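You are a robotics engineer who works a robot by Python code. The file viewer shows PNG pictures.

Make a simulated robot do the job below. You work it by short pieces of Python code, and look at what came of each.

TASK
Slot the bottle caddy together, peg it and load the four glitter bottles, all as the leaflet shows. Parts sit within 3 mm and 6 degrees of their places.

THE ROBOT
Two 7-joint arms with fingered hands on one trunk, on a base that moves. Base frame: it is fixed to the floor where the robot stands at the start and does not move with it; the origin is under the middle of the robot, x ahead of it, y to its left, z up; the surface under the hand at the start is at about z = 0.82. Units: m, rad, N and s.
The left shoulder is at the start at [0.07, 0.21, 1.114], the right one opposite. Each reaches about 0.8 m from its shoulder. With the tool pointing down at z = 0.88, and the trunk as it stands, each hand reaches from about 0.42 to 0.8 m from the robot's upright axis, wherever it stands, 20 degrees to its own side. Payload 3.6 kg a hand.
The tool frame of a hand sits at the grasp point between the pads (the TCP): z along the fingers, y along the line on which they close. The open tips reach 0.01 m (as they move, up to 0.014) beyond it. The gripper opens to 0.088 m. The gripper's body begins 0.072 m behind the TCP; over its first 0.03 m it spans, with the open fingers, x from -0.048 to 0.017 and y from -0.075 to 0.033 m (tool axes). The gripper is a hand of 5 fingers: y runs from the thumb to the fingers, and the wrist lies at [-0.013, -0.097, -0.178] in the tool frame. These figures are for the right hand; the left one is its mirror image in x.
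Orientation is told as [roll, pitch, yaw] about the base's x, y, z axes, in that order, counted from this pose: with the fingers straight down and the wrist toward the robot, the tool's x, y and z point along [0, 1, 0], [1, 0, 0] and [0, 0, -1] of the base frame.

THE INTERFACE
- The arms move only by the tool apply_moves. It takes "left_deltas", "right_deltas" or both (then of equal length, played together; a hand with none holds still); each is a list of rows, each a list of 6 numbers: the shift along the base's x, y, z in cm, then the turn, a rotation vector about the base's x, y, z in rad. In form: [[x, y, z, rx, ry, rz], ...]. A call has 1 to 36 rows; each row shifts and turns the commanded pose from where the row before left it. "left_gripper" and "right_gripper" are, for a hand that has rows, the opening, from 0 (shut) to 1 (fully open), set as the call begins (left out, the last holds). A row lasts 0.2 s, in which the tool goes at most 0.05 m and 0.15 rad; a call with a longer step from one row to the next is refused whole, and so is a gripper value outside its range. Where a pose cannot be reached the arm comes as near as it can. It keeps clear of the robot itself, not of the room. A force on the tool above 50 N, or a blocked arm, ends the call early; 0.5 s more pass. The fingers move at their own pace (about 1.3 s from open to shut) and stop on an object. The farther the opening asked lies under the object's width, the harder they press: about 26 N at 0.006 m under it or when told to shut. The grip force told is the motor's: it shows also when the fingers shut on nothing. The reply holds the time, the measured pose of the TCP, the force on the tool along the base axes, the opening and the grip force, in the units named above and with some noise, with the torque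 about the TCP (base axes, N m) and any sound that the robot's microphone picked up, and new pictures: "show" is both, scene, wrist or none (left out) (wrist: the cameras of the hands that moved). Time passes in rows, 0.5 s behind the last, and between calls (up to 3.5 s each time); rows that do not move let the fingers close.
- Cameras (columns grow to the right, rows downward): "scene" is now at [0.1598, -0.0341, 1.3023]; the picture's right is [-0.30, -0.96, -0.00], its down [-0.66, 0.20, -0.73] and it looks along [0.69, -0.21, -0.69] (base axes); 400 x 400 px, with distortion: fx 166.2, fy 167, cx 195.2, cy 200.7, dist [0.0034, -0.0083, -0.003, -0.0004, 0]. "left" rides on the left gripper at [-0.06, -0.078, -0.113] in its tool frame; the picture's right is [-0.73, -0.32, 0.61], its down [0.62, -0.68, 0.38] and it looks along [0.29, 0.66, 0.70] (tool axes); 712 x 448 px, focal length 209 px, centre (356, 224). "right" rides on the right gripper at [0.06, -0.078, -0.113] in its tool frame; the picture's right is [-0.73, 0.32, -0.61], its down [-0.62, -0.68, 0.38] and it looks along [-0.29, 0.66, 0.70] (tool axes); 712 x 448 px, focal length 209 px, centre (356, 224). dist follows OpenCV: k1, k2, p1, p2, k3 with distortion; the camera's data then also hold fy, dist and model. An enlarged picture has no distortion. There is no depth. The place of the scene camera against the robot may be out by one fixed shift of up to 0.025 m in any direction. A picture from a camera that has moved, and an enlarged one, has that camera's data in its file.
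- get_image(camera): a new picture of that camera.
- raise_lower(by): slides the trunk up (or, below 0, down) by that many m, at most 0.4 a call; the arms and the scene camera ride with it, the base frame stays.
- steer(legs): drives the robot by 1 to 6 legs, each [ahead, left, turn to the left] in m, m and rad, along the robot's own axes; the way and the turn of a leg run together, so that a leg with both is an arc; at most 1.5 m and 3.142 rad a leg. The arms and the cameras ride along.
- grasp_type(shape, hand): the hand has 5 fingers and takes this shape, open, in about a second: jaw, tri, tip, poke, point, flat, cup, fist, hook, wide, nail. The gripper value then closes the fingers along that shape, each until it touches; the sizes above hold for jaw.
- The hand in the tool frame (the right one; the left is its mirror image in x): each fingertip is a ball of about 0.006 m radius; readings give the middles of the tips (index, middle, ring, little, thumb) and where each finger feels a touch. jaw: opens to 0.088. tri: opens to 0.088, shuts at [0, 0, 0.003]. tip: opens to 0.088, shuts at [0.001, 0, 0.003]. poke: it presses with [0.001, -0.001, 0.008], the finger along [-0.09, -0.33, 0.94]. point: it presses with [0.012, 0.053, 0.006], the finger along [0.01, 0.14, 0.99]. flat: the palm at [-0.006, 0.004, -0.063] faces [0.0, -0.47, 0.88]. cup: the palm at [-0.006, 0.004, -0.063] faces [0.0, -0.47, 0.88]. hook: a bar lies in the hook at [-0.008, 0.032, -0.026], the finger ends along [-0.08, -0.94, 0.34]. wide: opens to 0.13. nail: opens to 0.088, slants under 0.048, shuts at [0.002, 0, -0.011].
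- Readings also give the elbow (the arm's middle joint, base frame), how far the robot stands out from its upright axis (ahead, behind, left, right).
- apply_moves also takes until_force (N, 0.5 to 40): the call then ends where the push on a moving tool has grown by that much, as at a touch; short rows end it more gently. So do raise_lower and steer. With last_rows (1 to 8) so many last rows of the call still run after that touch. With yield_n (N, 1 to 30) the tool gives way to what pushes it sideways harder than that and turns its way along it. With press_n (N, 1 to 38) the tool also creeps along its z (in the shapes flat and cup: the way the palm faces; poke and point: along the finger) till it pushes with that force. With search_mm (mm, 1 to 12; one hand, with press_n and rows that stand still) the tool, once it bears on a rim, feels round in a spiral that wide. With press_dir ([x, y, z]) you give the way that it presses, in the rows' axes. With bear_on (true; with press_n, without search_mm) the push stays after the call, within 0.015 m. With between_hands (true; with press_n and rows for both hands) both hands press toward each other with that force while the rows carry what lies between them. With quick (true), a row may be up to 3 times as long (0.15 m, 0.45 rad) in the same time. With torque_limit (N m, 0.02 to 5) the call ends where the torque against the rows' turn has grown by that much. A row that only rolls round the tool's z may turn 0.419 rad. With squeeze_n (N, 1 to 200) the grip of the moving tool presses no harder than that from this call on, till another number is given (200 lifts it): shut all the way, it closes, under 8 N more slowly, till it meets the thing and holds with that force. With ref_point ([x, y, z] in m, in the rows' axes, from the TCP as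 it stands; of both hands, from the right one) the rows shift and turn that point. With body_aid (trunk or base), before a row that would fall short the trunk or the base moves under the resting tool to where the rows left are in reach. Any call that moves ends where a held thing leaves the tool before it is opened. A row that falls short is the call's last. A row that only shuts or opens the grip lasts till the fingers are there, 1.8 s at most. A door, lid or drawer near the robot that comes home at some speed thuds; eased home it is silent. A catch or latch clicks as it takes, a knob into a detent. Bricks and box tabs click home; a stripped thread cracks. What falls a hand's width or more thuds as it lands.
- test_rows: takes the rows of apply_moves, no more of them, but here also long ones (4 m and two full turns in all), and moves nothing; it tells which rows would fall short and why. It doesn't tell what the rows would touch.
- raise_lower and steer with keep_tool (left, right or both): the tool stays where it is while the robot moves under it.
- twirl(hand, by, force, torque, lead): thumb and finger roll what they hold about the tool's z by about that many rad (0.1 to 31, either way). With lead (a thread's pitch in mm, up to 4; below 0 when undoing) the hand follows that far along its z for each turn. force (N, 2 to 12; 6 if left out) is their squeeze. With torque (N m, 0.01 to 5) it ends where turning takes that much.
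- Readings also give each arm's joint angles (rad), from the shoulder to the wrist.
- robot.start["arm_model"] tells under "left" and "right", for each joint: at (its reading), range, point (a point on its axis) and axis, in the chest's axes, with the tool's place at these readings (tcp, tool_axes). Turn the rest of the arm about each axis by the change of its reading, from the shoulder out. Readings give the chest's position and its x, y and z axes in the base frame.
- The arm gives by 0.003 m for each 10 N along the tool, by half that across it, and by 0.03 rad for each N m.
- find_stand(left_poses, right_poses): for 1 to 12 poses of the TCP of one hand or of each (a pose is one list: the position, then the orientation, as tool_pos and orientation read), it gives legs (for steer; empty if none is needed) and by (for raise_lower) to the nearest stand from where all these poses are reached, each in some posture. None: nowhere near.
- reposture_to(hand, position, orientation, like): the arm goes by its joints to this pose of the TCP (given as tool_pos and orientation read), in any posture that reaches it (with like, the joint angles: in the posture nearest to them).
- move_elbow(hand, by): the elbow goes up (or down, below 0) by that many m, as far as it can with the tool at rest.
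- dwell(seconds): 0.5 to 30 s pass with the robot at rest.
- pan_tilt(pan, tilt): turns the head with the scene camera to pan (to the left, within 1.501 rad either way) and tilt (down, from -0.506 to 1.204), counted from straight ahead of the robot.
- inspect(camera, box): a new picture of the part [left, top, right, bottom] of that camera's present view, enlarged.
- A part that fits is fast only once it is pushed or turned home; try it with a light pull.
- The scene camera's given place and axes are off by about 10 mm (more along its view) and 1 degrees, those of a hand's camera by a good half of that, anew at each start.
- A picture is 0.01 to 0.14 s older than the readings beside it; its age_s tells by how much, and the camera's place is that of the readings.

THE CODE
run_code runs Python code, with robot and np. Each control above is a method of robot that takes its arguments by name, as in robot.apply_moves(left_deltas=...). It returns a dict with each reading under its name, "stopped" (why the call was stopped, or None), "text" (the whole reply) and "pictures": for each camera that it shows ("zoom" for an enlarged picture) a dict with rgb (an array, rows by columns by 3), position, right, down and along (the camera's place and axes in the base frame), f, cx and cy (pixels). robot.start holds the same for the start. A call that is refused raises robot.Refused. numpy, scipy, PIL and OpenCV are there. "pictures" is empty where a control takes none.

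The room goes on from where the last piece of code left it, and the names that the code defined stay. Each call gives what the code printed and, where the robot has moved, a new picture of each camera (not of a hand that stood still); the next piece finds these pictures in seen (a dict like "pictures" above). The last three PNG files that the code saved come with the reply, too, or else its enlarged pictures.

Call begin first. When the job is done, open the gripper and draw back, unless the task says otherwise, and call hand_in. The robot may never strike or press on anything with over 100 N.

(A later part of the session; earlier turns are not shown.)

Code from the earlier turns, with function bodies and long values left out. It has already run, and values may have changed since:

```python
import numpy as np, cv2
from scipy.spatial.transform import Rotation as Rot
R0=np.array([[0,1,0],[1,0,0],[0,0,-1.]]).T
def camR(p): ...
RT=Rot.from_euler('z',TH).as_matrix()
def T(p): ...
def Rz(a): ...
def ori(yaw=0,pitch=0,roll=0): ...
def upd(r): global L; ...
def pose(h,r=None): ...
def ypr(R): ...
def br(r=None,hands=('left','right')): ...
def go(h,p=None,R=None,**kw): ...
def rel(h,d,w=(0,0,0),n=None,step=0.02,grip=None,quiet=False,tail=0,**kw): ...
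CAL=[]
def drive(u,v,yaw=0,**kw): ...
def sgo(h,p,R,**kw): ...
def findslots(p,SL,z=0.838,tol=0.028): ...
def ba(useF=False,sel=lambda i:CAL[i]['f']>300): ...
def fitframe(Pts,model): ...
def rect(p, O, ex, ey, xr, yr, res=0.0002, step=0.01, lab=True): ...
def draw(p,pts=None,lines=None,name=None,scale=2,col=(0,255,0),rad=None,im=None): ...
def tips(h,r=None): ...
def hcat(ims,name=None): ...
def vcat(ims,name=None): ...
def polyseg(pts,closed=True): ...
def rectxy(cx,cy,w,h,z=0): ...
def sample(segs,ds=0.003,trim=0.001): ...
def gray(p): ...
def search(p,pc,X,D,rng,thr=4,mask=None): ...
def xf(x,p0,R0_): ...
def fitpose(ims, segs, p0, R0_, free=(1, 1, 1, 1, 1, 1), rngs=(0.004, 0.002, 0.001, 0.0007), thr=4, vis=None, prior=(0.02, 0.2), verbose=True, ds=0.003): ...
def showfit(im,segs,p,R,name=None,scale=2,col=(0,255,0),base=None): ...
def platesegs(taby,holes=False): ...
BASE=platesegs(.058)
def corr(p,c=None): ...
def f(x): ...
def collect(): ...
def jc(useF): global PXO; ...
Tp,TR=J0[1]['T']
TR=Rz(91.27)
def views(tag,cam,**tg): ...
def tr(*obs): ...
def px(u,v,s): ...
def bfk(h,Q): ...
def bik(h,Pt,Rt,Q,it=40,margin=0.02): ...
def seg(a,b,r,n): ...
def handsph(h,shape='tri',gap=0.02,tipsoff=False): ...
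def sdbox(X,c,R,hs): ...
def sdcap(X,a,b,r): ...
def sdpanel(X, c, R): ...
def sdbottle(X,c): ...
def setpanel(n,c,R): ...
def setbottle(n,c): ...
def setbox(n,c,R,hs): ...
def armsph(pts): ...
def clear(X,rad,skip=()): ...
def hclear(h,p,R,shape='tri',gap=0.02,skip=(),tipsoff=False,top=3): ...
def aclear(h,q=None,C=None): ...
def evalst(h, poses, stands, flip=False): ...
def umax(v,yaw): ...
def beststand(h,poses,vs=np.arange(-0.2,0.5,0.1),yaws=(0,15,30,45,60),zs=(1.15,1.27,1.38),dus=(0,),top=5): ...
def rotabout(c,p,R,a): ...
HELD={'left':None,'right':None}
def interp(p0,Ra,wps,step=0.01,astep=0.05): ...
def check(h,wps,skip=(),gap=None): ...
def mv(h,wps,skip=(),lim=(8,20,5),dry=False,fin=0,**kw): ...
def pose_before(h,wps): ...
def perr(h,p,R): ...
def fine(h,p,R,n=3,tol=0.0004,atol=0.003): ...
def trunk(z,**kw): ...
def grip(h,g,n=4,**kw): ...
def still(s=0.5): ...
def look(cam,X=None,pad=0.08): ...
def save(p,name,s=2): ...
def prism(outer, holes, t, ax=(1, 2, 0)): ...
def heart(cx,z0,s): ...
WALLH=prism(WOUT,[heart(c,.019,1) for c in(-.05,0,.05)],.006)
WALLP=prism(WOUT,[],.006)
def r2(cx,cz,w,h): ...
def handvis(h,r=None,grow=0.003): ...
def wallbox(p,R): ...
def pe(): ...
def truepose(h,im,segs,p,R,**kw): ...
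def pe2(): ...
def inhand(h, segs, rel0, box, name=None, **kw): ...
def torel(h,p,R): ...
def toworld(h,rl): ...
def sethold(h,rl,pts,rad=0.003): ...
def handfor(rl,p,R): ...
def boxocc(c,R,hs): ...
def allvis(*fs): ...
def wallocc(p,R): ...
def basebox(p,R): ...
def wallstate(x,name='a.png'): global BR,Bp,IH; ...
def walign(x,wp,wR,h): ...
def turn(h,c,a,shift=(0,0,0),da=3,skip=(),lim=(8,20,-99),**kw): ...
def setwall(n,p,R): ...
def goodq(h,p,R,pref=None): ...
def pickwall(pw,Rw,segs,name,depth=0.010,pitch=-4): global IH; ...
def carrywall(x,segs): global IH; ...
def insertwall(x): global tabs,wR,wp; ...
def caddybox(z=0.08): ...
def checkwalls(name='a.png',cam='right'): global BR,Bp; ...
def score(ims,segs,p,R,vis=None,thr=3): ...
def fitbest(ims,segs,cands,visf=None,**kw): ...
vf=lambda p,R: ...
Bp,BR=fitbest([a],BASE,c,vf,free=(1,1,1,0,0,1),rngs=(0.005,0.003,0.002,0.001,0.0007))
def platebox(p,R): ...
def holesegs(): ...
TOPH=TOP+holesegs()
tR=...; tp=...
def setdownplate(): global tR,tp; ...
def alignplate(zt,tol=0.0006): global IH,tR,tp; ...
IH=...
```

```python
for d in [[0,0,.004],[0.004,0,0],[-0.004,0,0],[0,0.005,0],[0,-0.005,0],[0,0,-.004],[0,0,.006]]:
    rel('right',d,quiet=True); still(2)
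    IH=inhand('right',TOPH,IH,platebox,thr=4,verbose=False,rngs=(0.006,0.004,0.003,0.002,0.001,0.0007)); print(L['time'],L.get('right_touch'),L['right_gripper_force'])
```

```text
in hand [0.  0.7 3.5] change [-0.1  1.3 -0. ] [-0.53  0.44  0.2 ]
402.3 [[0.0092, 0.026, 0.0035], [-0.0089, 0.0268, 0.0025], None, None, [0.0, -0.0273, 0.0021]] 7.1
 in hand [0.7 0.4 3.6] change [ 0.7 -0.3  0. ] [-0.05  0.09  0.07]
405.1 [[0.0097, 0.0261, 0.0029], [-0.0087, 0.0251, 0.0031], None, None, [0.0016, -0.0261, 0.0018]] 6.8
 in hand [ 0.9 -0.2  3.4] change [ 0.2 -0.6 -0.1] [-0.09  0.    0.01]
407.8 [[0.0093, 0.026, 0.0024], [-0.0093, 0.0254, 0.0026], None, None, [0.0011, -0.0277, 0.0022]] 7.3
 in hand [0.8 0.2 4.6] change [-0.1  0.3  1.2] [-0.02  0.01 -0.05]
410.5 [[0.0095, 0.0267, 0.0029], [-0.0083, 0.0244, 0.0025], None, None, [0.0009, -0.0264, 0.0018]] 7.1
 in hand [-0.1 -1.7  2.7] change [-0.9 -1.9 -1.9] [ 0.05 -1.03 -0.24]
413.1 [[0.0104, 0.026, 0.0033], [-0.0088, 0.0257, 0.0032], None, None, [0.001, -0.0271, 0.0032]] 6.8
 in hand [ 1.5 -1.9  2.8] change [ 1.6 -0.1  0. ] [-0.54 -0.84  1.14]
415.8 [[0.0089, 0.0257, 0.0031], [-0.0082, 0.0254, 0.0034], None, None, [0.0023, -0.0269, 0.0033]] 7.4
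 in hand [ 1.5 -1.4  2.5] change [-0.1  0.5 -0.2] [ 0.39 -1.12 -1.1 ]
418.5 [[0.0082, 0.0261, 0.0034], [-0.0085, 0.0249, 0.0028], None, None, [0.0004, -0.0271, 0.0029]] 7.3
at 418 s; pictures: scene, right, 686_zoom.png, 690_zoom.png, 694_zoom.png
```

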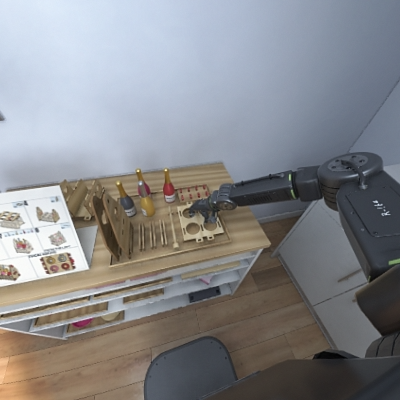

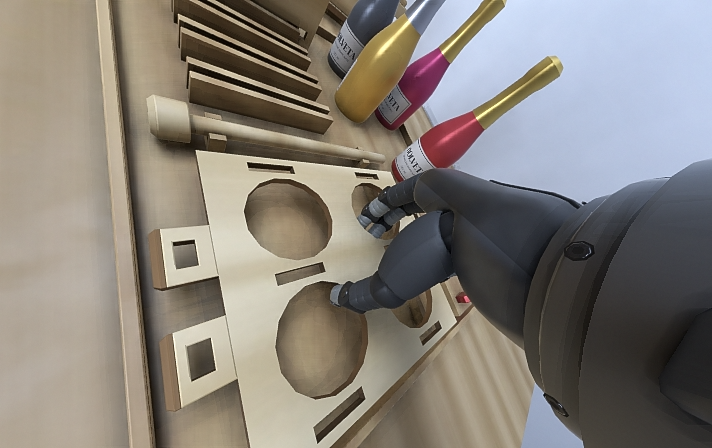

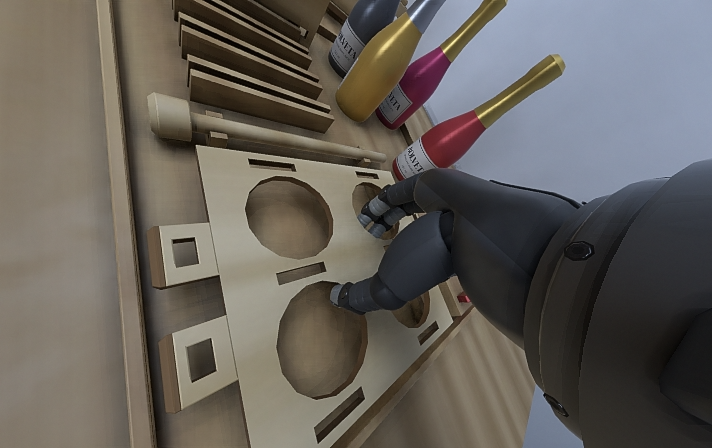

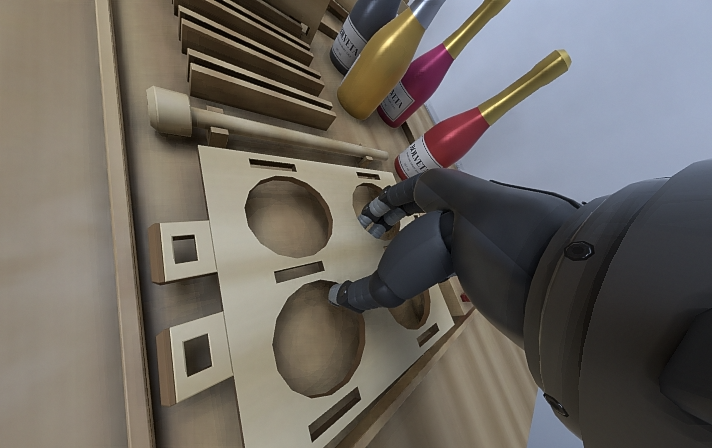

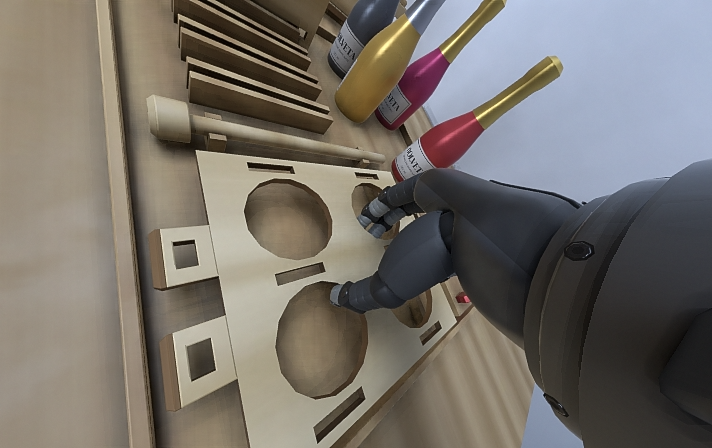

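```python
EXT={}
for h in('left','right'):
    ps=[p for p in CAL if p['cam']==h]; A=[];B=[]
    for p in ps:
        hp,hR=pose(h,p['L']); A.append(hR.T@(T(p['position'])-hp)); B.append(hR.T@RT.T@camR(p))
    EXT[h]=(np.mean(A,0),Rot.from_matrix(B).mean().as_matrix()); print(h,EXT[h][0],np.std(A,0))
def handfrom(p):
    t,Rc=EXT[p['cam']]; R=Rot.from_matrix(RT.T@camR(p)).as_matrix()@Rc.T; return T(p['position'])-R@t,R
def relof(pic,p,R): hp,hR=handfrom(pic); return hR.T@(p-hp),hR.T@R
def inhand(h,segs,rel0,box,name=None,**kw):
    a=look(h,box(*toworld(h,rel0))); hp,hR=handfrom(a); p0,R0_=hp+hR@rel0[0],hR@rel0[1]
    k=dict(vis=handvis(h),rngs=(0.006,0.004,0.003,0.002,0.001,0.0007),thr=3,verbose=False); k.update(kw)
    p,R=fitpose([a],segs,p0,R0_,**k)
    if name: showfit(a,segs,p,R,name)
    out=relof(a,p,R); print(' in hand',score([a],segs,p,R,k['vis'],k['thr']),(out[0]*1000).round(1),'change',((out[0]-rel0[0])*1000).round(1),np.degrees(Rot.from_matrix(out[1]@rel0[1].T).as_rotvec()).round(2),'world',p.round(4),np.degrees(Rot.from_matrix(R).as_euler('xyz'))[::-1].round(1))
    return out
PPTS=[[x,y,-.003] for x in np.linspace(-.077,.077,5) for y in np.linspace(-.082,.082,5)]+[[x,y,-.003] for x in(-.032,.032) for y in(-.103,.103)]
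IH=inhand('right',TOPH,IH,platebox); sethold('right',IH,PPTS)
mv('right',[([0.612,-0.108,0.92],None),([0.615,-0.13,1.03],ori(35)),([0.66,-0.24,1.03],ori(5))],step=0.02,astep=0.06)
IH=inhand('right',TOPH,IH,platebox)
trunk(1.38); drive(0.152,0.33,35)
IH=inhand('right',TOPH,IH,platebox,'a.png')
```

```text
left [-0.0599 -0.0786 -0.1126] [0.0009 0.0004 0.0011]
right [ 0.0595 -0.0769 -0.1131] [0.0006 0.0008 0.0008]
 in hand (431, 464) [ 0.6 -0.4  3.3] change [-0.8  1.   0.7] [-0.02  0.06  0.03] world [ 0.6132 -0.0998  0.8568] [90.9  1.1 -1.4]
check {'hand': (24, 'tray', 40), 'arm': (170, 'tray'), 'held': (24, 'tray'), 'margin': 0.43, 'err': 0.0002, 'q': array([ 1.87,  1.04, -2.12,  1.67,  1.22, -0.77,  0.83])} 
t=422.8 stop=None baseT=(0.036,0.028,4.8) chest_z=1.2477
 right: p=[ 0.6577 -0.241   1.0294] ypr=[5.3 0.1 0.2] F=[-0.3 -0.1 -1.6] M=[-0.01  0.01  0.02] gap=0.0487 gf=6.9 el=[ 0.322 -0.408  1.284] q=[ 1.88  1.04 -2.12  1.67  1.23 -0.77  0.82]
  | right_touch: [[0.0091, 0.0262, 0.0034], [-0.0085, 0.0242, 0.0033], -, -, [0.0012, -0.0266, 0.0028]]
  arm clear (337, 'tray')
 in hand (418, 461) [ 0.5 -0.4  3.4] change [-0.1 -0.   0.1] [0.08 0.01 0.59] world [ 0.6592 -0.2404  1.0244] [52.4  0.9 -0.6]
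t=428.7 stop=None baseT=(0.157,0.330,35.0) chest_z=1.3833
 left: p=[0.4278 0.9515 1.4228] ypr=[35.1 -0.2 15.2] F=[ 0.3 -0.4  0.5] M=[ 0.02 -0.05  0.04] gap=0.0875 gf=0.0 el=[0.083 0.815 1.529] q=[ 2.42  0.91 -2.11  1.52  1.52 -1.3   0.46]
 right: p=[0.8287 0.4089 1.1611] ypr=[35.5  0.1  0.3] F=[ 0.1 -0.4 -1.5] M=[-0.05  0.02  0.03] gap=0.0475 gf=6.6 el=[0.619 0.093 1.421] q=[ 1.88  1.04 -2.12  1.67  1.23 -0.76  0.82]
  | right_touch: [[0.009, 0.0261, 0.0039], [-0.0092, 0.0248, 0.0032], -, -, [0.0011, -0.0261, 0.003]]
 in hand (420, 461) [ 0.4 -0.3  3.3] change [-0.1  0.1 -0. ] [ 0.17 -0.18 -0.11] world [0.8277 0.4086 1.1578] [82.8  1.2 -0.7]
at 429 s; pictures: scene, right, left, a.png
```

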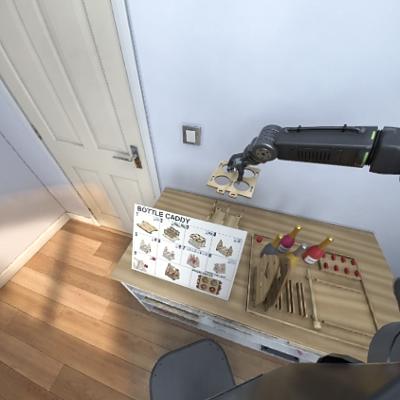

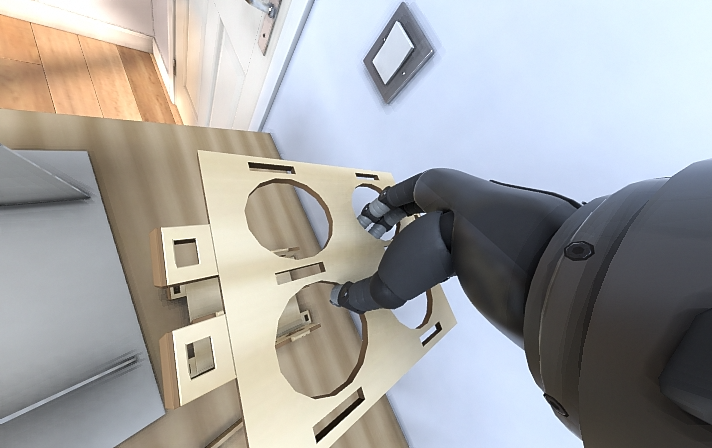

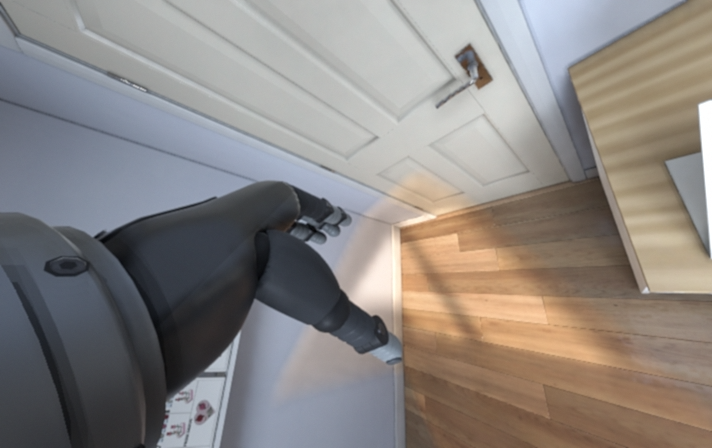

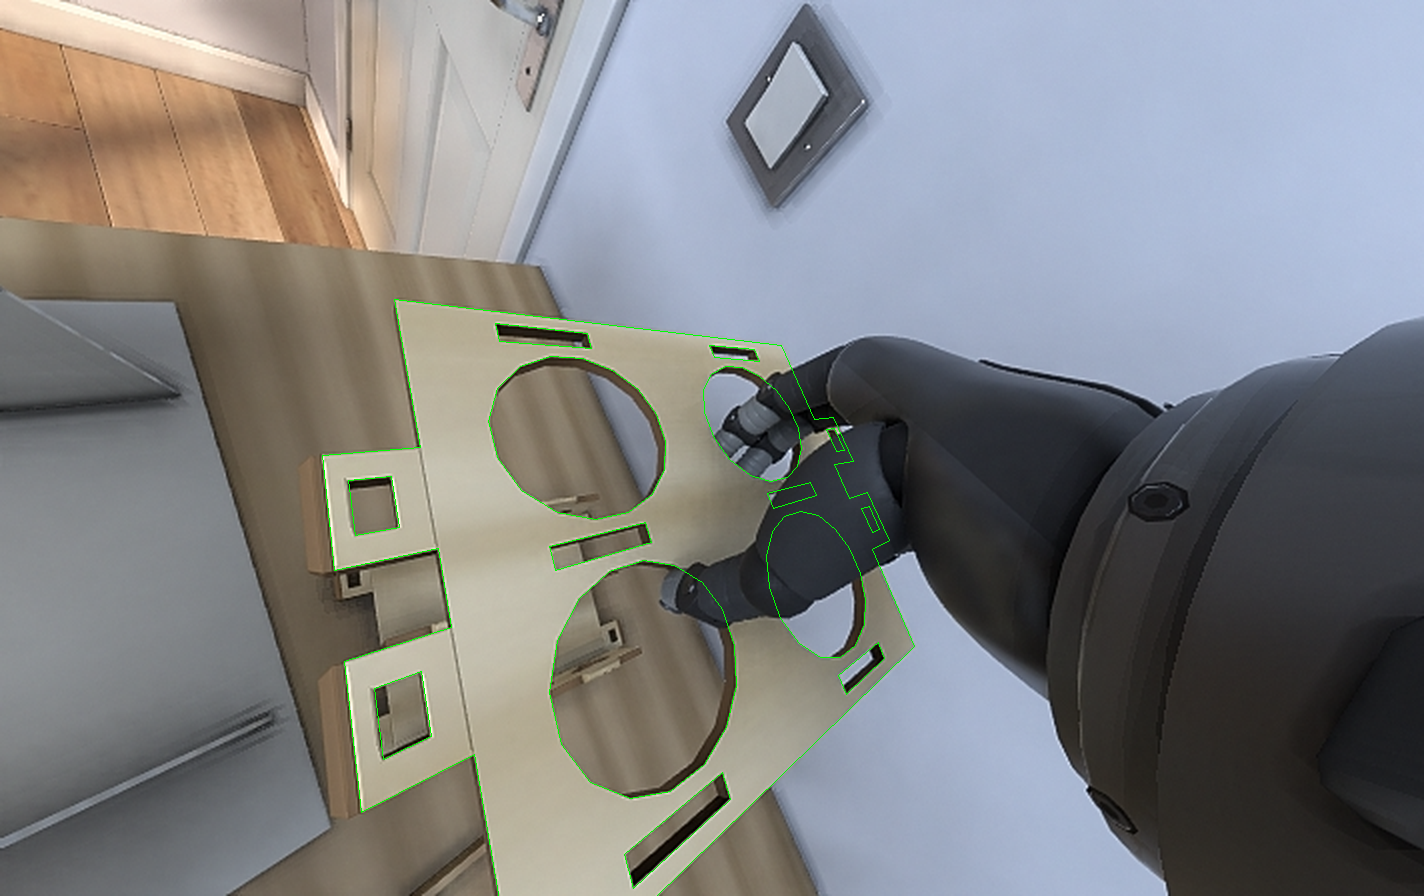

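```python
def plateocc(p,R,m=0.0012):
    def solid(l):
        x,y=np.abs(l[:,0]),np.abs(l[:,1])
        s=((x<.08+m)&(y<.085+m))|((np.abs(x-.022)<.013+m)&(y<.106+m))
        return s&(np.hypot(x-.036,y-.04)>.0282-m)
    def f(pc,X):
        o=(T(pc['position'])-p)@R; d=(X-p)@R-o; ok=np.ones(len(X),bool)
        for z in(0,-.003,-.006):
            t=(z-o[2])/d[:,2]; ok&=~(solid(o+d*t[:,None])&(t<0.99)&(t>0))
        return ok
    return f
def shiftsegs(sg,d): return [(a+d,b+d) for a,b in sg]
def WALLS3(cam):
    out=[]
    for x in(.072,0,-.072):
        d=np.array([x,0,0]); out+=[s for s in shiftsegs((WALLP if x==0 else WALLH)(cam-d),d) if min(s[0][2],s[1][2])>-0.001]
    return out
def LOWER(cam): return WALLS3(cam)+BASE
def wallsocc(p,R): return allvis(*[boxocc(p+R@[x,0,.035],R,[.0025,.084,.0345]) for x in(.072,0,-.072)])
def topstate(name='a.png'):
    global IH,Bp,BR
    a=look('right',platebox(*toworld('right',IH)),pad=0.02); hp,hR=handfrom(a); hv=handvis('right')
    tp,tR=fitpose([a],TOPH,hp+hR@IH[0],hR@IH[1],vis=hv,rngs=(0.004,0.003,0.002,0.001,0.0007),verbose=False); IH=relof(a,tp,tR)
    vis=allvis(hv,plateocc(tp,tR),wallsocc(Bp,BR))
    bp,bR=fitpose([a],LOWER,Bp,BR,vis=vis,free=(1,1,1,0,0,1),rngs=(0.003,0.002,0.001,0.0007),thr=3,prior=(0.002,0.02),ds=0.002)
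    im=showfit(a,TOPH,tp,tR); Xl,_=sample(LOWER(bR.T@(T(corr(a)['position'])-bp)),0.002); X=bp+Xl@bR.T
    draw(a,X[vis(corr(a),X)],name=name,im=im,col=(255,255,0),rad=0.0002)
    Bp,BR=bp,bR
    e=np.array([bR.T@(tp+tR@[x,y,-.006]-bp)-[x,y,.07] for x in(-.072,.072) for y in(-.045,.045)])
    print(' in hand',(IH[0]*1000).round(1),'underside vs seat mm',(e*1000).round(1).tolist()); return tp,tR,e,a
hp,hR=handfor(IH,Bp+[0,0,0.076+0.03],BR)
mv('right',[([hp[0],hp[1],1.03],hR),(hp,hR)],step=0.02)
tp,tR,e,a=topstate()
```

```text
check {'hand': (19, 'caddy', 40), 'arm': (66, 'leaf'), 'held': (22, 'caddy'), 'margin': 0.41, 'err': 0.0002, 'q': array([ 1.34,  0.83, -2.1 ,  1.29,  0.8 , -0.37,  1.19])} 
t=431.7 stop=None baseT=(0.157,0.330,35.0) chest_z=1.3827
 right: p=[0.8267 0.4108 0.9491] ypr=[35.7 -0.2  1.5] F=[-0.1  0.8 -1.1] M=[ 0.02  0.03 -0.05] gap=0.0468 gf=7.6 el=[0.63  0.149 1.317] q=[ 1.33  0.84 -2.07  1.3   0.79 -0.38  1.18]
  | right_touch: [[0.0094, 0.0258, 0.0026], [-0.0084, 0.025, 0.0025], -, -, [0.0, -0.0265, 0.0031]]
  arm clear (66, 'leaf')
 fit p [0.8279 0.4126 0.8381] ypr [83.22  0.    0.  ] n [(298, 1587)] med 0.172 sd [0.05 0.03 0.09 0.04]
 in hand [ 0.1 -0.4  3.2] underside vs seat mm [[-0.5, 0.6, 29.1], [-0.8, 0.6, 30.5], [-0.5, 1.0, 32.9], [-0.8, 1.0, 34.3]]
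at 432 s; pictures: scene, right, a.png
```

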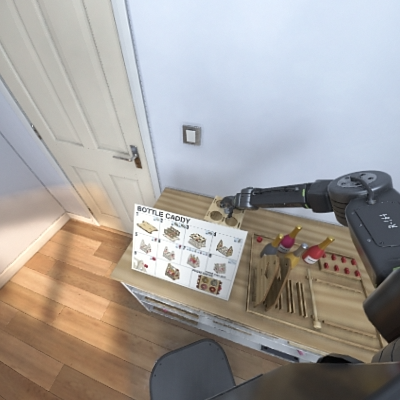

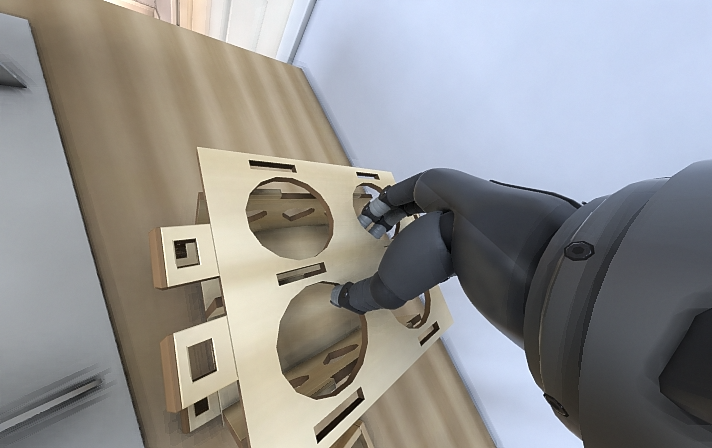

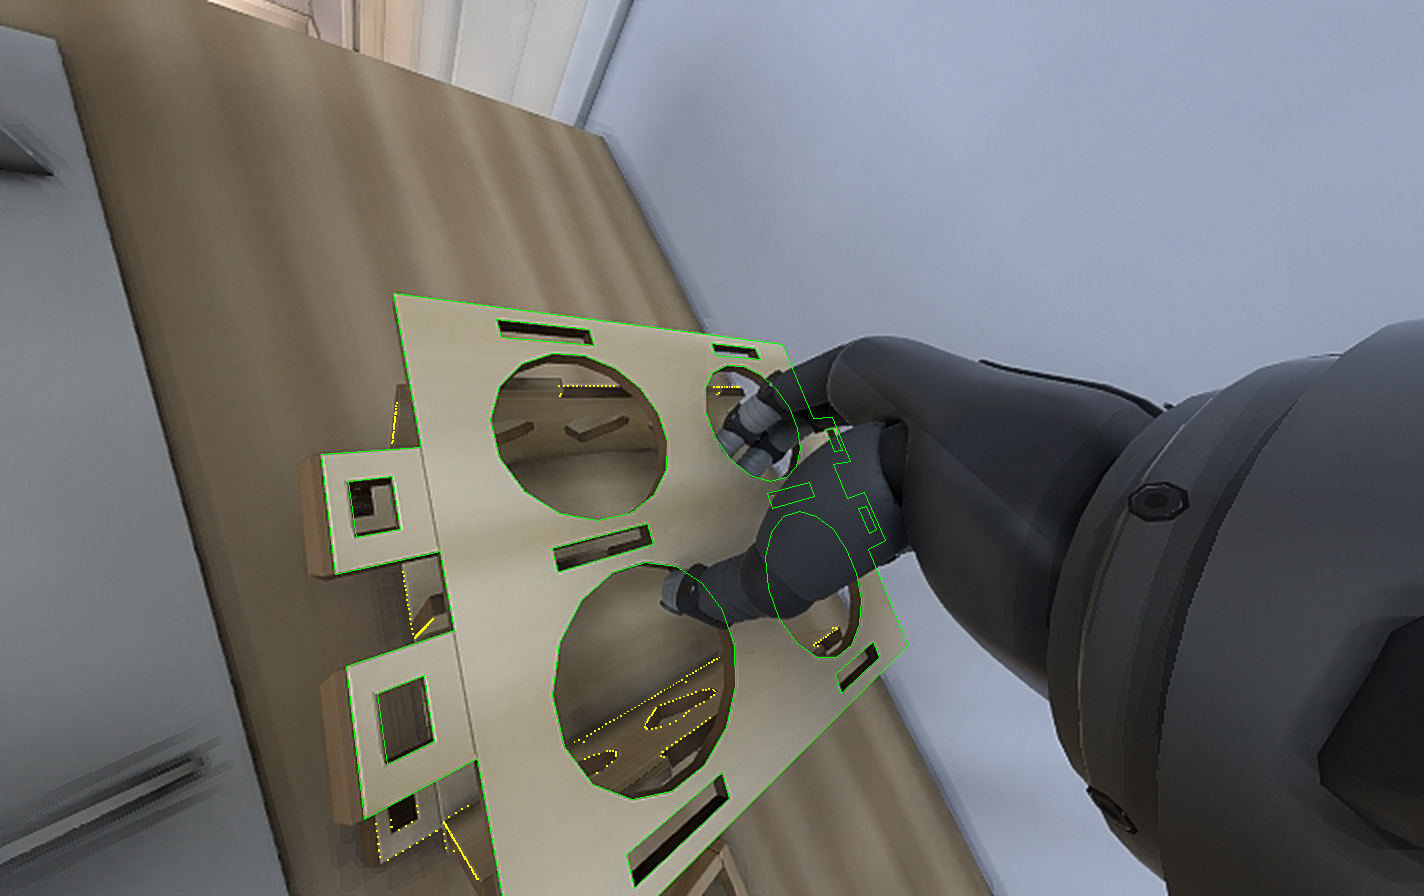

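```python
def talign(h):
    tp,tR=toworld('right',IH); w=Rot.from_matrix(BR@tRm.T).as_rotvec()
    d=Bp+[0,0,0.076+h]-tpm
    return rel('right',d,w,step=0.005,tail=1,quiet=True,until_force=3)
tpm,tRm=tp,tR
for i in range(5):
    r=talign(0.0105); print(r['stopped']); tpm,tRm,e,a=topstate()
    if np.abs(e[:,:2]).max()<0.0009 and np.ptp(e[:,2])<0.003: break
br(None,'right')
```

```text
None
 fit p [0.8281 0.4111 0.8386] ypr [82.95  0.    0.  ] n [(260, 1587)] med 0.189 sd [0.04 0.06 0.17 0.03]
 in hand [ 0.1 -0.4  3.1] underside vs seat mm [[1.6, -0.4, 10.6], [0.8, -0.4, 10.9], [1.5, 0.9, 11.0], [0.7, 0.9, 11.2]]
None
 fit p [0.8274 0.4118 0.8388] ypr [83.16  0.    0.  ] n [(315, 1587)] med 0.231 sd [0.05 0.05 0.11 0.04]
 in hand [ 0.1 -0.4  3.2] underside vs seat mm [[-0.3, 0.1, 10.5], [-0.0, 0.1, 10.5], [-0.3, -0.4, 9.6], [-0.0, -0.4, 9.6]]
t=433.9 stop=None baseT=(0.157,0.330,35.0) chest_z=1.3827
 right: p=[0.8281 0.4105 0.9281] ypr=[35.1  0.4 -0.5] F=[ 0.   1.1 -0.9] M=[0. 0. 0.] gap=0.0468 gf=6.8 el=[0.628 0.161 1.3  ] q=[ 1.27  0.79 -2.05  1.23  0.75 -0.39  1.2 ]
  | right_touch: [[0.0086, 0.0259, 0.0035], [-0.0091, 0.0245, 0.0031], -, -, [0.0, -0.0274, 0.0037]]
at 434 s; pictures: scene, right, a.png
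```

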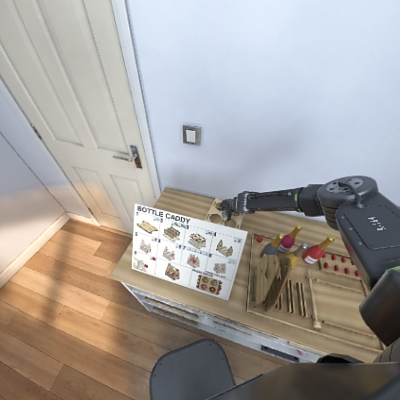

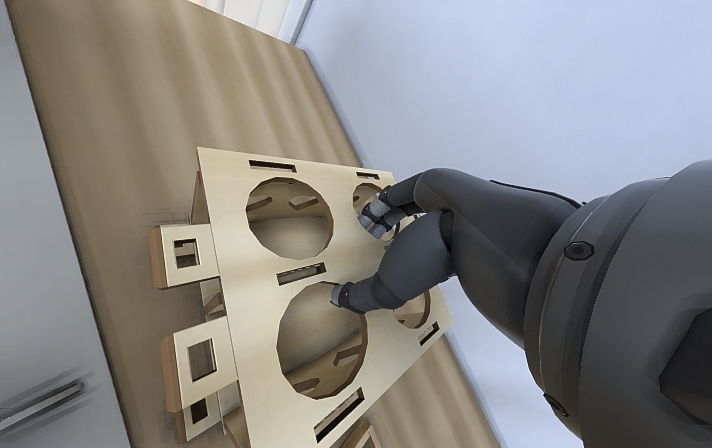

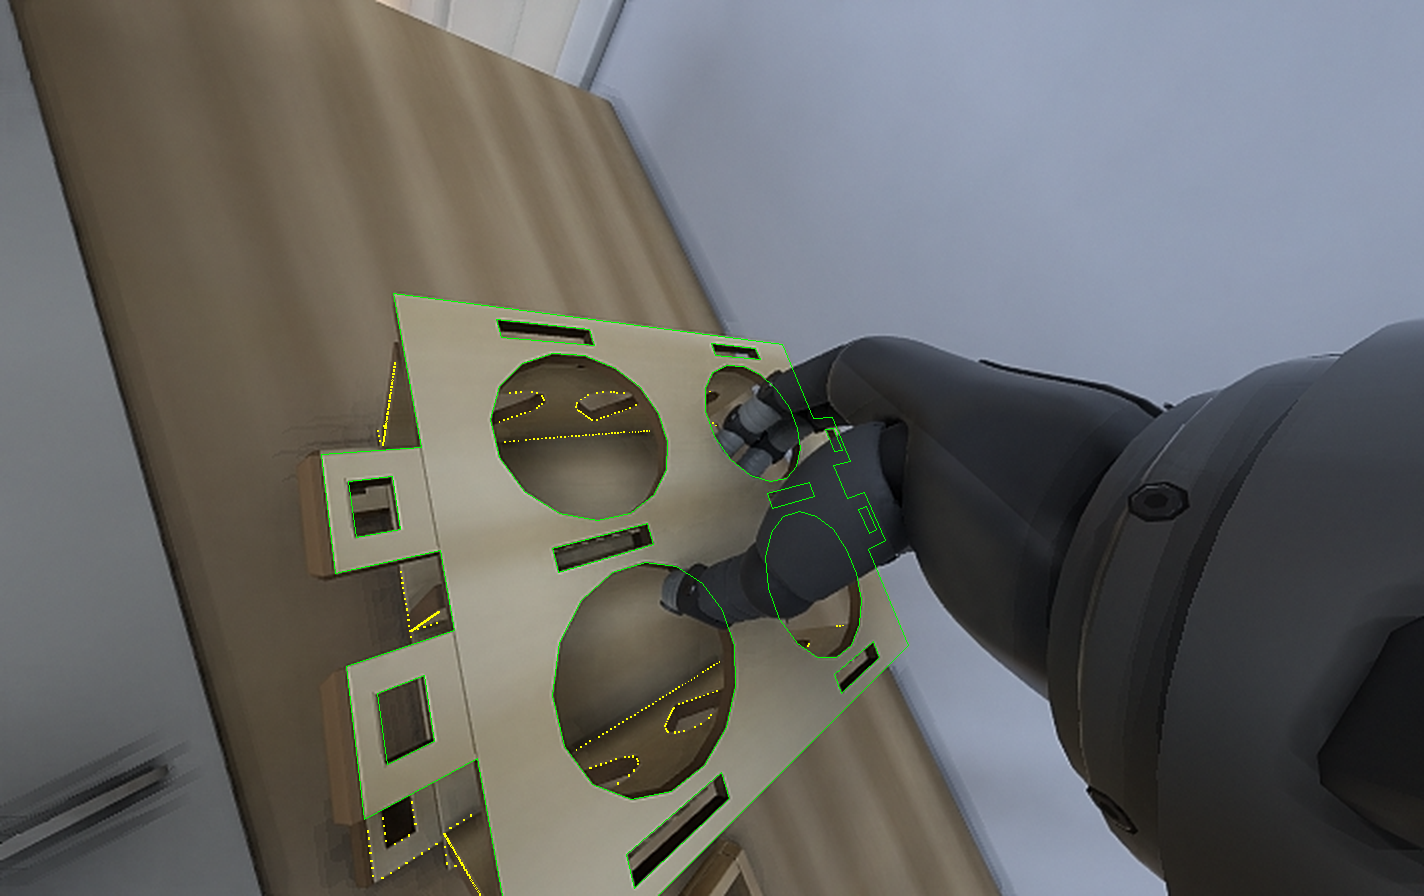

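```python
rel('right',[0,0,-0.0065],n=8,until_force=2.5)
tpm,tRm,e,a=topstate()
```

```text
t=435.7 stop=None baseT=(0.157,0.330,35.0) chest_z=1.3827
 right: p=[0.8272 0.4103 0.9219] ypr=[35.1  0.5 -0.5] F=[-0.1 -0.3 -0.8] M=[ 0.02 -0.    0.04] gap=0.0468 gf=7.1 el=[0.625 0.165 1.296] q=[ 1.25  0.78 -2.04  1.2   0.74 -0.38  1.2 ]
  | right_touch: [[0.0091, 0.026, 0.0028], [-0.0084, 0.0249, 0.0028], -, -, [0.001, -0.0277, 0.0029]]
 fit p [0.828  0.4104 0.8387] ypr [82.84  0.    0.  ] n [(261, 1587)] med 0.125 sd [0.04 0.04 0.13 0.03]
 in hand [ 0.3 -0.5  3.1] underside vs seat mm [[-0.4, 0.2, 5.6], [-0.3, 0.1, 4.6], [-0.4, -0.1, 3.1], [-0.3, -0.1, 2.1]]
at 436 s; pictures: scene, right, a.png
```

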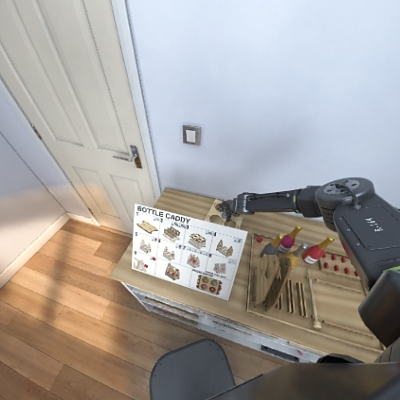

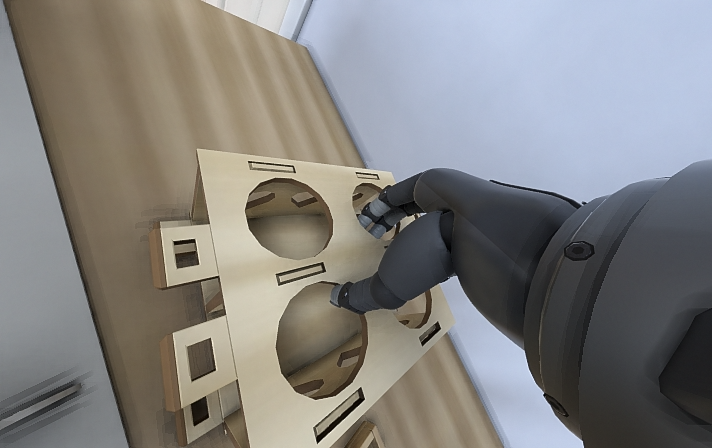

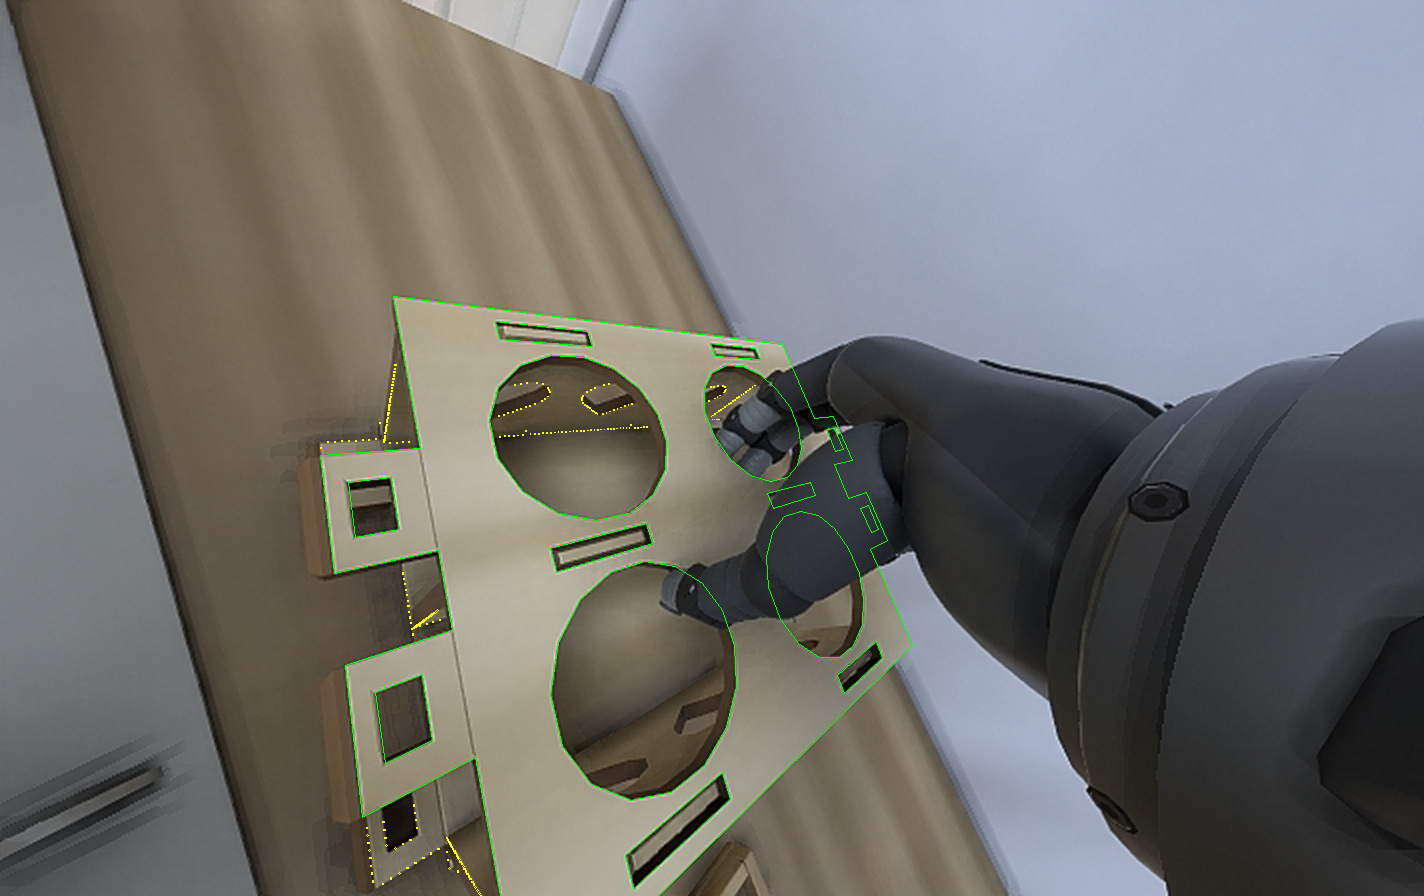

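```python
rel('right',[0,0,-0.0035],n=5,until_force=2.5)
tpm,tRm,e,a=topstate()
grip('right',0.75,n=6)
tpm,tRm,e,a=topstate()
```

```text
t=437.2 stop=None baseT=(0.157,0.330,35.0) chest_z=1.3827
 right: p=[0.8281 0.411  0.9186] ypr=[35.1  0.4 -0.5] F=[-0.1 -0.2  0.4] M=[-0.01 -0.01  0.02] gap=0.0469 gf=6.7 el=[0.625 0.166 1.292] q=[ 1.24  0.77 -2.04  1.19  0.74 -0.37  1.2 ]
  | right_touch: [[0.0089, 0.0259, 0.0027], [-0.0087, 0.025, 0.0029], -, -, [0.0006, -0.0273, 0.0037]]
 fit p [0.8265 0.4118 0.8391] ypr [82.98  0.    0.  ] n [(221, 1587)] med 0.158 sd [0.06 0.06 0.19 0.04]
 in hand [ 0.2 -0.5  2.9] underside vs seat mm [[-0.2, 0.2, -0.3], [0.0, 0.2, -0.3], [-0.2, -0.2, -0.3], [0.0, -0.2, -0.4]]
t=439.3 stop=None baseT=(0.157,0.330,35.0) chest_z=1.3827
 right: p=[0.8282 0.411  0.9184] ypr=[35.1  0.4 -0.5] F=[-0.8  0.1 -0.3] M=[0.01 0.04 0.05] gap=0.0674 gf=0.1 el=[0.625 0.166 1.292] q=[ 1.24  0.77 -2.04  1.18  0.74 -0.37  1.2 ]
  | left_mean force: [0.0, -0.13, -0.04]
  | right_mean force: [-0.05, -0.05, -0.01]
 fit p [0.8265 0.4115 0.8389] ypr [82.96  0.    0.  ] n [(317, 1587)] med 0.132 sd [0.04 0.03 0.09 0.03]
 in hand [ 0.1 -0.8  2.7] underside vs seat mm [[-0.1, 0.2, -0.2], [0.1, 0.2, -0.2], [-0.1, -0.1, -0.2], [0.1, -0.1, -0.2]]
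at 439 s; pictures: scene, right, a.png
```

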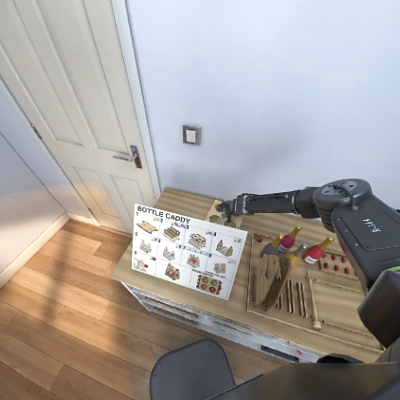

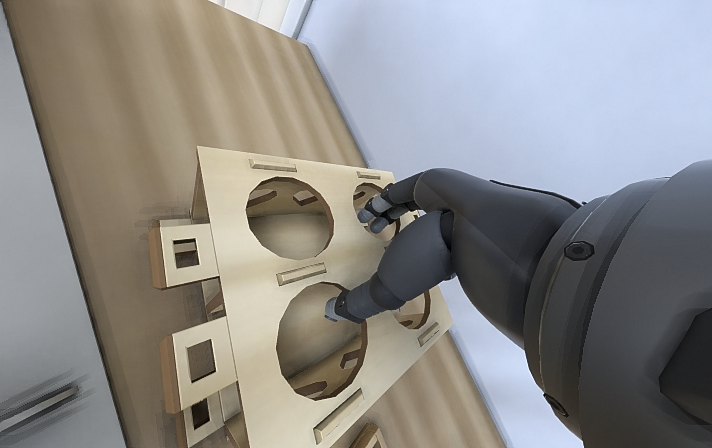

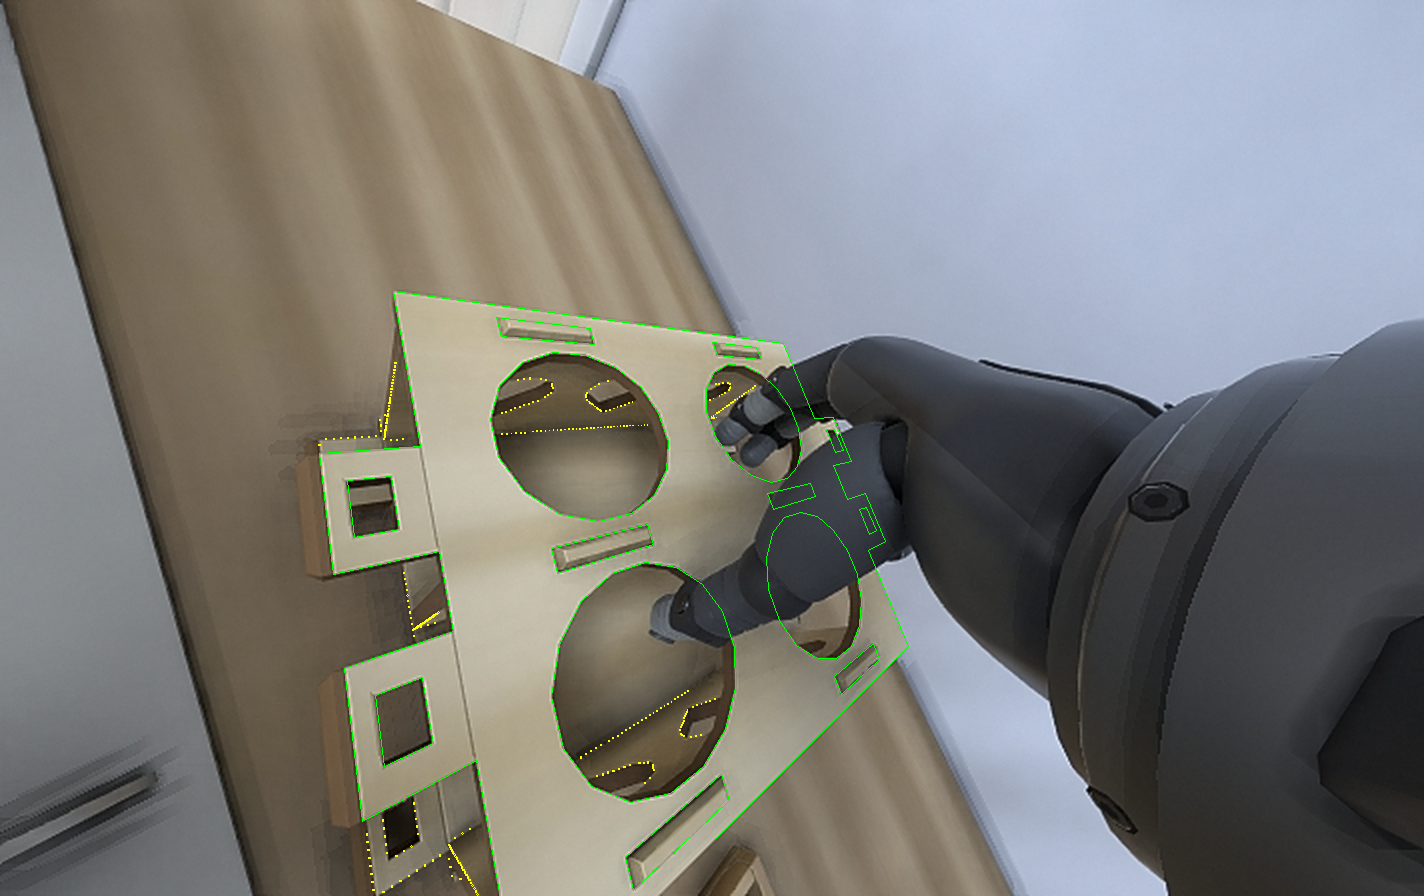

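```python
HELD['right']=None
setbox('caddy',Bp+[0,0,0.03],BR,[.08,.085,.048])
p,R=pose('right'); mv('right',(p+[0,0,0.06],None),skip=('caddy',))
for pit in(0,8):
    print(pit); poses=[([0.827,0.412,0.918],ori(f,pit)) for f in(131,105,75,48)]+[([0.827,0.412,0.98],ori(131,pit))]
    st,Q=beststand('right',poses,vs=np.arange(0.2,0.6,0.05),yaws=(20,30,45,60,75),zs=(1.2,1.27,1.34,1.39),top=4); print(Q.round(2))
```

```text
check {'hand': (41, 'leaf', 3), 'arm': (55, 'leaf'), 'held': (999,), 'margin': 0.49, 'err': 0.0, 'q': array([ 1.4 ,  0.87, -2.08,  1.38,  0.84, -0.47,  1.12])} 
t=440.3 stop=None baseT=(0.157,0.330,35.0) chest_z=1.3825
 right: p=[0.8289 0.4105 0.9788] ypr=[35.1  0.4 -0.6] F=[ 0.3 -0.3 -0.3] M=[-0.02 -0.02  0.05] gap=0.0674 gf=0.1 el=[0.632 0.147 1.334] q=[ 1.41  0.87 -2.09  1.38  0.83 -0.47  1.14]
  arm clear (83, 'leaf')
0
(np.float64(0.158), 0.2, 60, 1.27) margin [0.17 0.28 0.19 0.18 0.16] clear [ 82.  65. 104.  68.  82.] score 16.0
(np.float64(0.157), 0.25, 60, 1.34) margin [0.08 0.31 0.15 0.16 0.2 ] clear [82. 85. 99. 68. 82.] score 8.0
(np.float64(0.158), 0.2, 60, 1.2) margin [0.16 0.2  0.1  0.09 0.08] clear [65. 76. 86. 66. 77.] score 8.0
(np.float64(0.156), 0.3, 60, 1.34) margin [0.15 0.2  0.05 0.06 0.18] clear [ 82.  91. 101.  68.  82.] score 5.0
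[[ 1.34  0.96 -2.    0.65  2.69 -1.24 -1.9 ]
 [ 0.82  1.17 -1.05  1.06  2.05 -0.97 -1.22]
 [ 1.69  1.26 -2.34  1.38  2.17 -0.33 -0.57]
 [ 1.73  1.27 -2.37  1.56  0.95 -0.42  1.02]
 [ 1.55  1.07 -2.05  0.84  2.59 -1.25 -1.77]]
8
(np.float64(0.147), 0.4, 45, 1.34) margin [0.2  0.38 0.29 0.22 0.21] clear [97. 96. 95. 75. 99.] score 20.0
(np.float64(0.158), 0.2, 60, 1.27) margin [0.29 0.33 0.26 0.2  0.23] clear [ 91. 106. 106.  83.  99.] score 20.0
(np.float64(0.157), 0.25, 60, 1.34) margin [0.29 0.31 0.24 0.19 0.32] clear [ 99.  91. 108.  84.  99.] score 19.0
(np.float64(0.146), 0.45, 45, 1.34) margin [0.18 0.33 0.21 0.17 0.2 ] clear [97. 78. 93. 78. 99.] score 17.0
[[ 1.24  0.86 -2.09  0.58  2.67 -1.21 -2.14]
 [ 1.09  1.07 -1.67  0.9   2.34 -0.94 -1.6 ]
 [ 1.34  1.16 -2.11  1.17  2.41 -0.49 -1.05]
 [ 1.28  1.23 -2.    1.35  1.54 -0.37  0.15]
 [ 1.45  1.02 -2.11  0.86  2.52 -1.2  -1.98]]
at 440 s; pictures: scene, right
```

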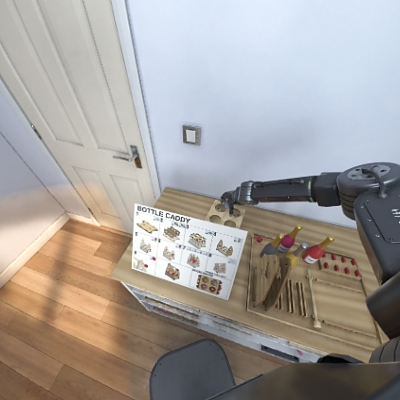

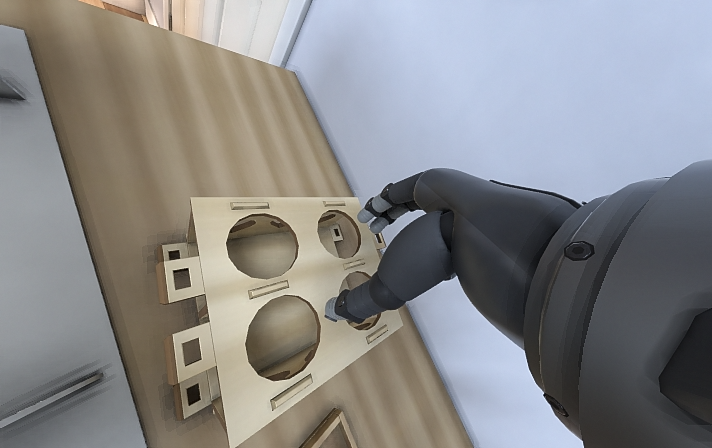

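```python
mv('right',[([0.83,0.40,1.08],None),([0.80,0.30,1.2],ori(50))])
trunk(1.34); drive(0.15,0.33,52)
for pit in(0,4):
    poses=[([0.827,0.412,0.918],ori(f,pit)) for f in(131,105,75,48)]+[([0.827,0.412,0.98],ori(131,pit))]
    b=T([*L['robot x, y, heading'][:2],0]); print([x.round(2) for x in evalst('right',poses,[(b[0],b[1],52,1.34)])])
mv('right',[([0.80,0.42,1.1],ori(90,4)),([0.827,0.412,1.0],ori(110,4)),([0.827,0.412,0.96],ori(131,4)),([0.827,0.412,0.92],ori(131,4))],dry=True,skip=('caddy',));
```

```text
check {'hand': (48, 'leaf', 3), 'arm': (89, 'leaf'), 'held': (999,), 'margin': 0.43, 'err': 0.0002, 'q': array([ 2.01,  1.44, -2.07,  1.83,  1.52, -0.86,  0.14])} 
t=442.9 stop=None baseT=(0.157,0.330,35.0) chest_z=1.3854
 right: p=[0.7977 0.2994 1.1991] ypr=[50.1 -0.1  0.3] F=[-0.8  0.2  0.4] M=[0.03 0.05 0.  ] gap=0.0674 gf=0.1 el=[ 0.558 -0.01   1.4  ] q=[ 1.96  1.44 -2.02  1.83  1.52 -0.85  0.15]
  arm clear (240, 'wall')
t=446.3 stop=None baseT=(0.145,0.332,52.1) chest_z=1.3391
 left: p=[0.2267 1.0058 1.3772] ypr=[52.1 -0.1 15.1] F=[-0.2 -0.2 -0.8] M=[-0.   -0.02  0.  ] gap=0.0875 gf=0.1 el=[-0.062  0.771  1.489] q=[ 2.42  0.91 -2.12  1.52  1.53 -1.3   0.46]
 right: p=[0.773  0.4904 1.1529] ypr=[67.   0.1  0.3] F=[-0.1 -0.4  0.9] M=[0.   0.   0.01] gap=0.0674 gf=0.0 el=[0.632 0.124 1.356] q=[ 2.04  1.44 -2.1   1.83  1.52 -0.84  0.15]
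[array([[-0.12,  0.04,  0.02,  0.02,  0.01]]), array([[-0.06,  0.38,  0.2 ,  0.19,  0.12]]), array([[0.07, 0.07, 0.09, 0.07, 0.08]]), array([[[ 1.09,  0.8 , -2.  ,  0.27,  2.84, -1.39, -2.22],
        [ 0.69,  1.07, -1.01,  0.84,  2.16, -1.03, -1.59],
        [ 0.62,  1.25, -1.14,  1.22,  2.07, -0.51, -0.92],
        [ 1.48,  1.25, -2.33,  1.43,  0.77, -0.16,  1.08],
        [ 1.37,  1.01, -2.11,  0.69,  2.74, -1.3 , -2.07]]])]
[array([[0.01, 0.04, 0.02, 0.02, 0.02]]), array([[0.1 , 0.37, 0.22, 0.18, 0.19]]), array([[0.09, 0.07, 0.1 , 0.07, 0.09]]), array([[[ 1.15,  0.86, -2.01,  0.44,  2.75, -1.28, -2.15],
        [ 0.72,  1.08, -1.05,  0.89,  2.08, -1.01, -1.5 ],
        [ 1.28,  1.23, -2.05,  1.21,  2.47, -0.4 , -1.06],
        [ 1.32,  1.27, -2.08,  1.4 ,  1.24, -0.28,  0.55],
        [ 1.41,  1.04, -2.11,  0.79,  2.64, -1.22, -2.  ]]])]
check {'hand': (87, 'wall', 2), 'arm': (92, 'wall'), 'held': (999,), 'margin': 0.14, 'err': 0.0, 'q': array([ 1.2 ,  0.92, -2.03,  0.57,  2.72, -1.23, -2.11])}
at 446 s; pictures: scene, right, left
```

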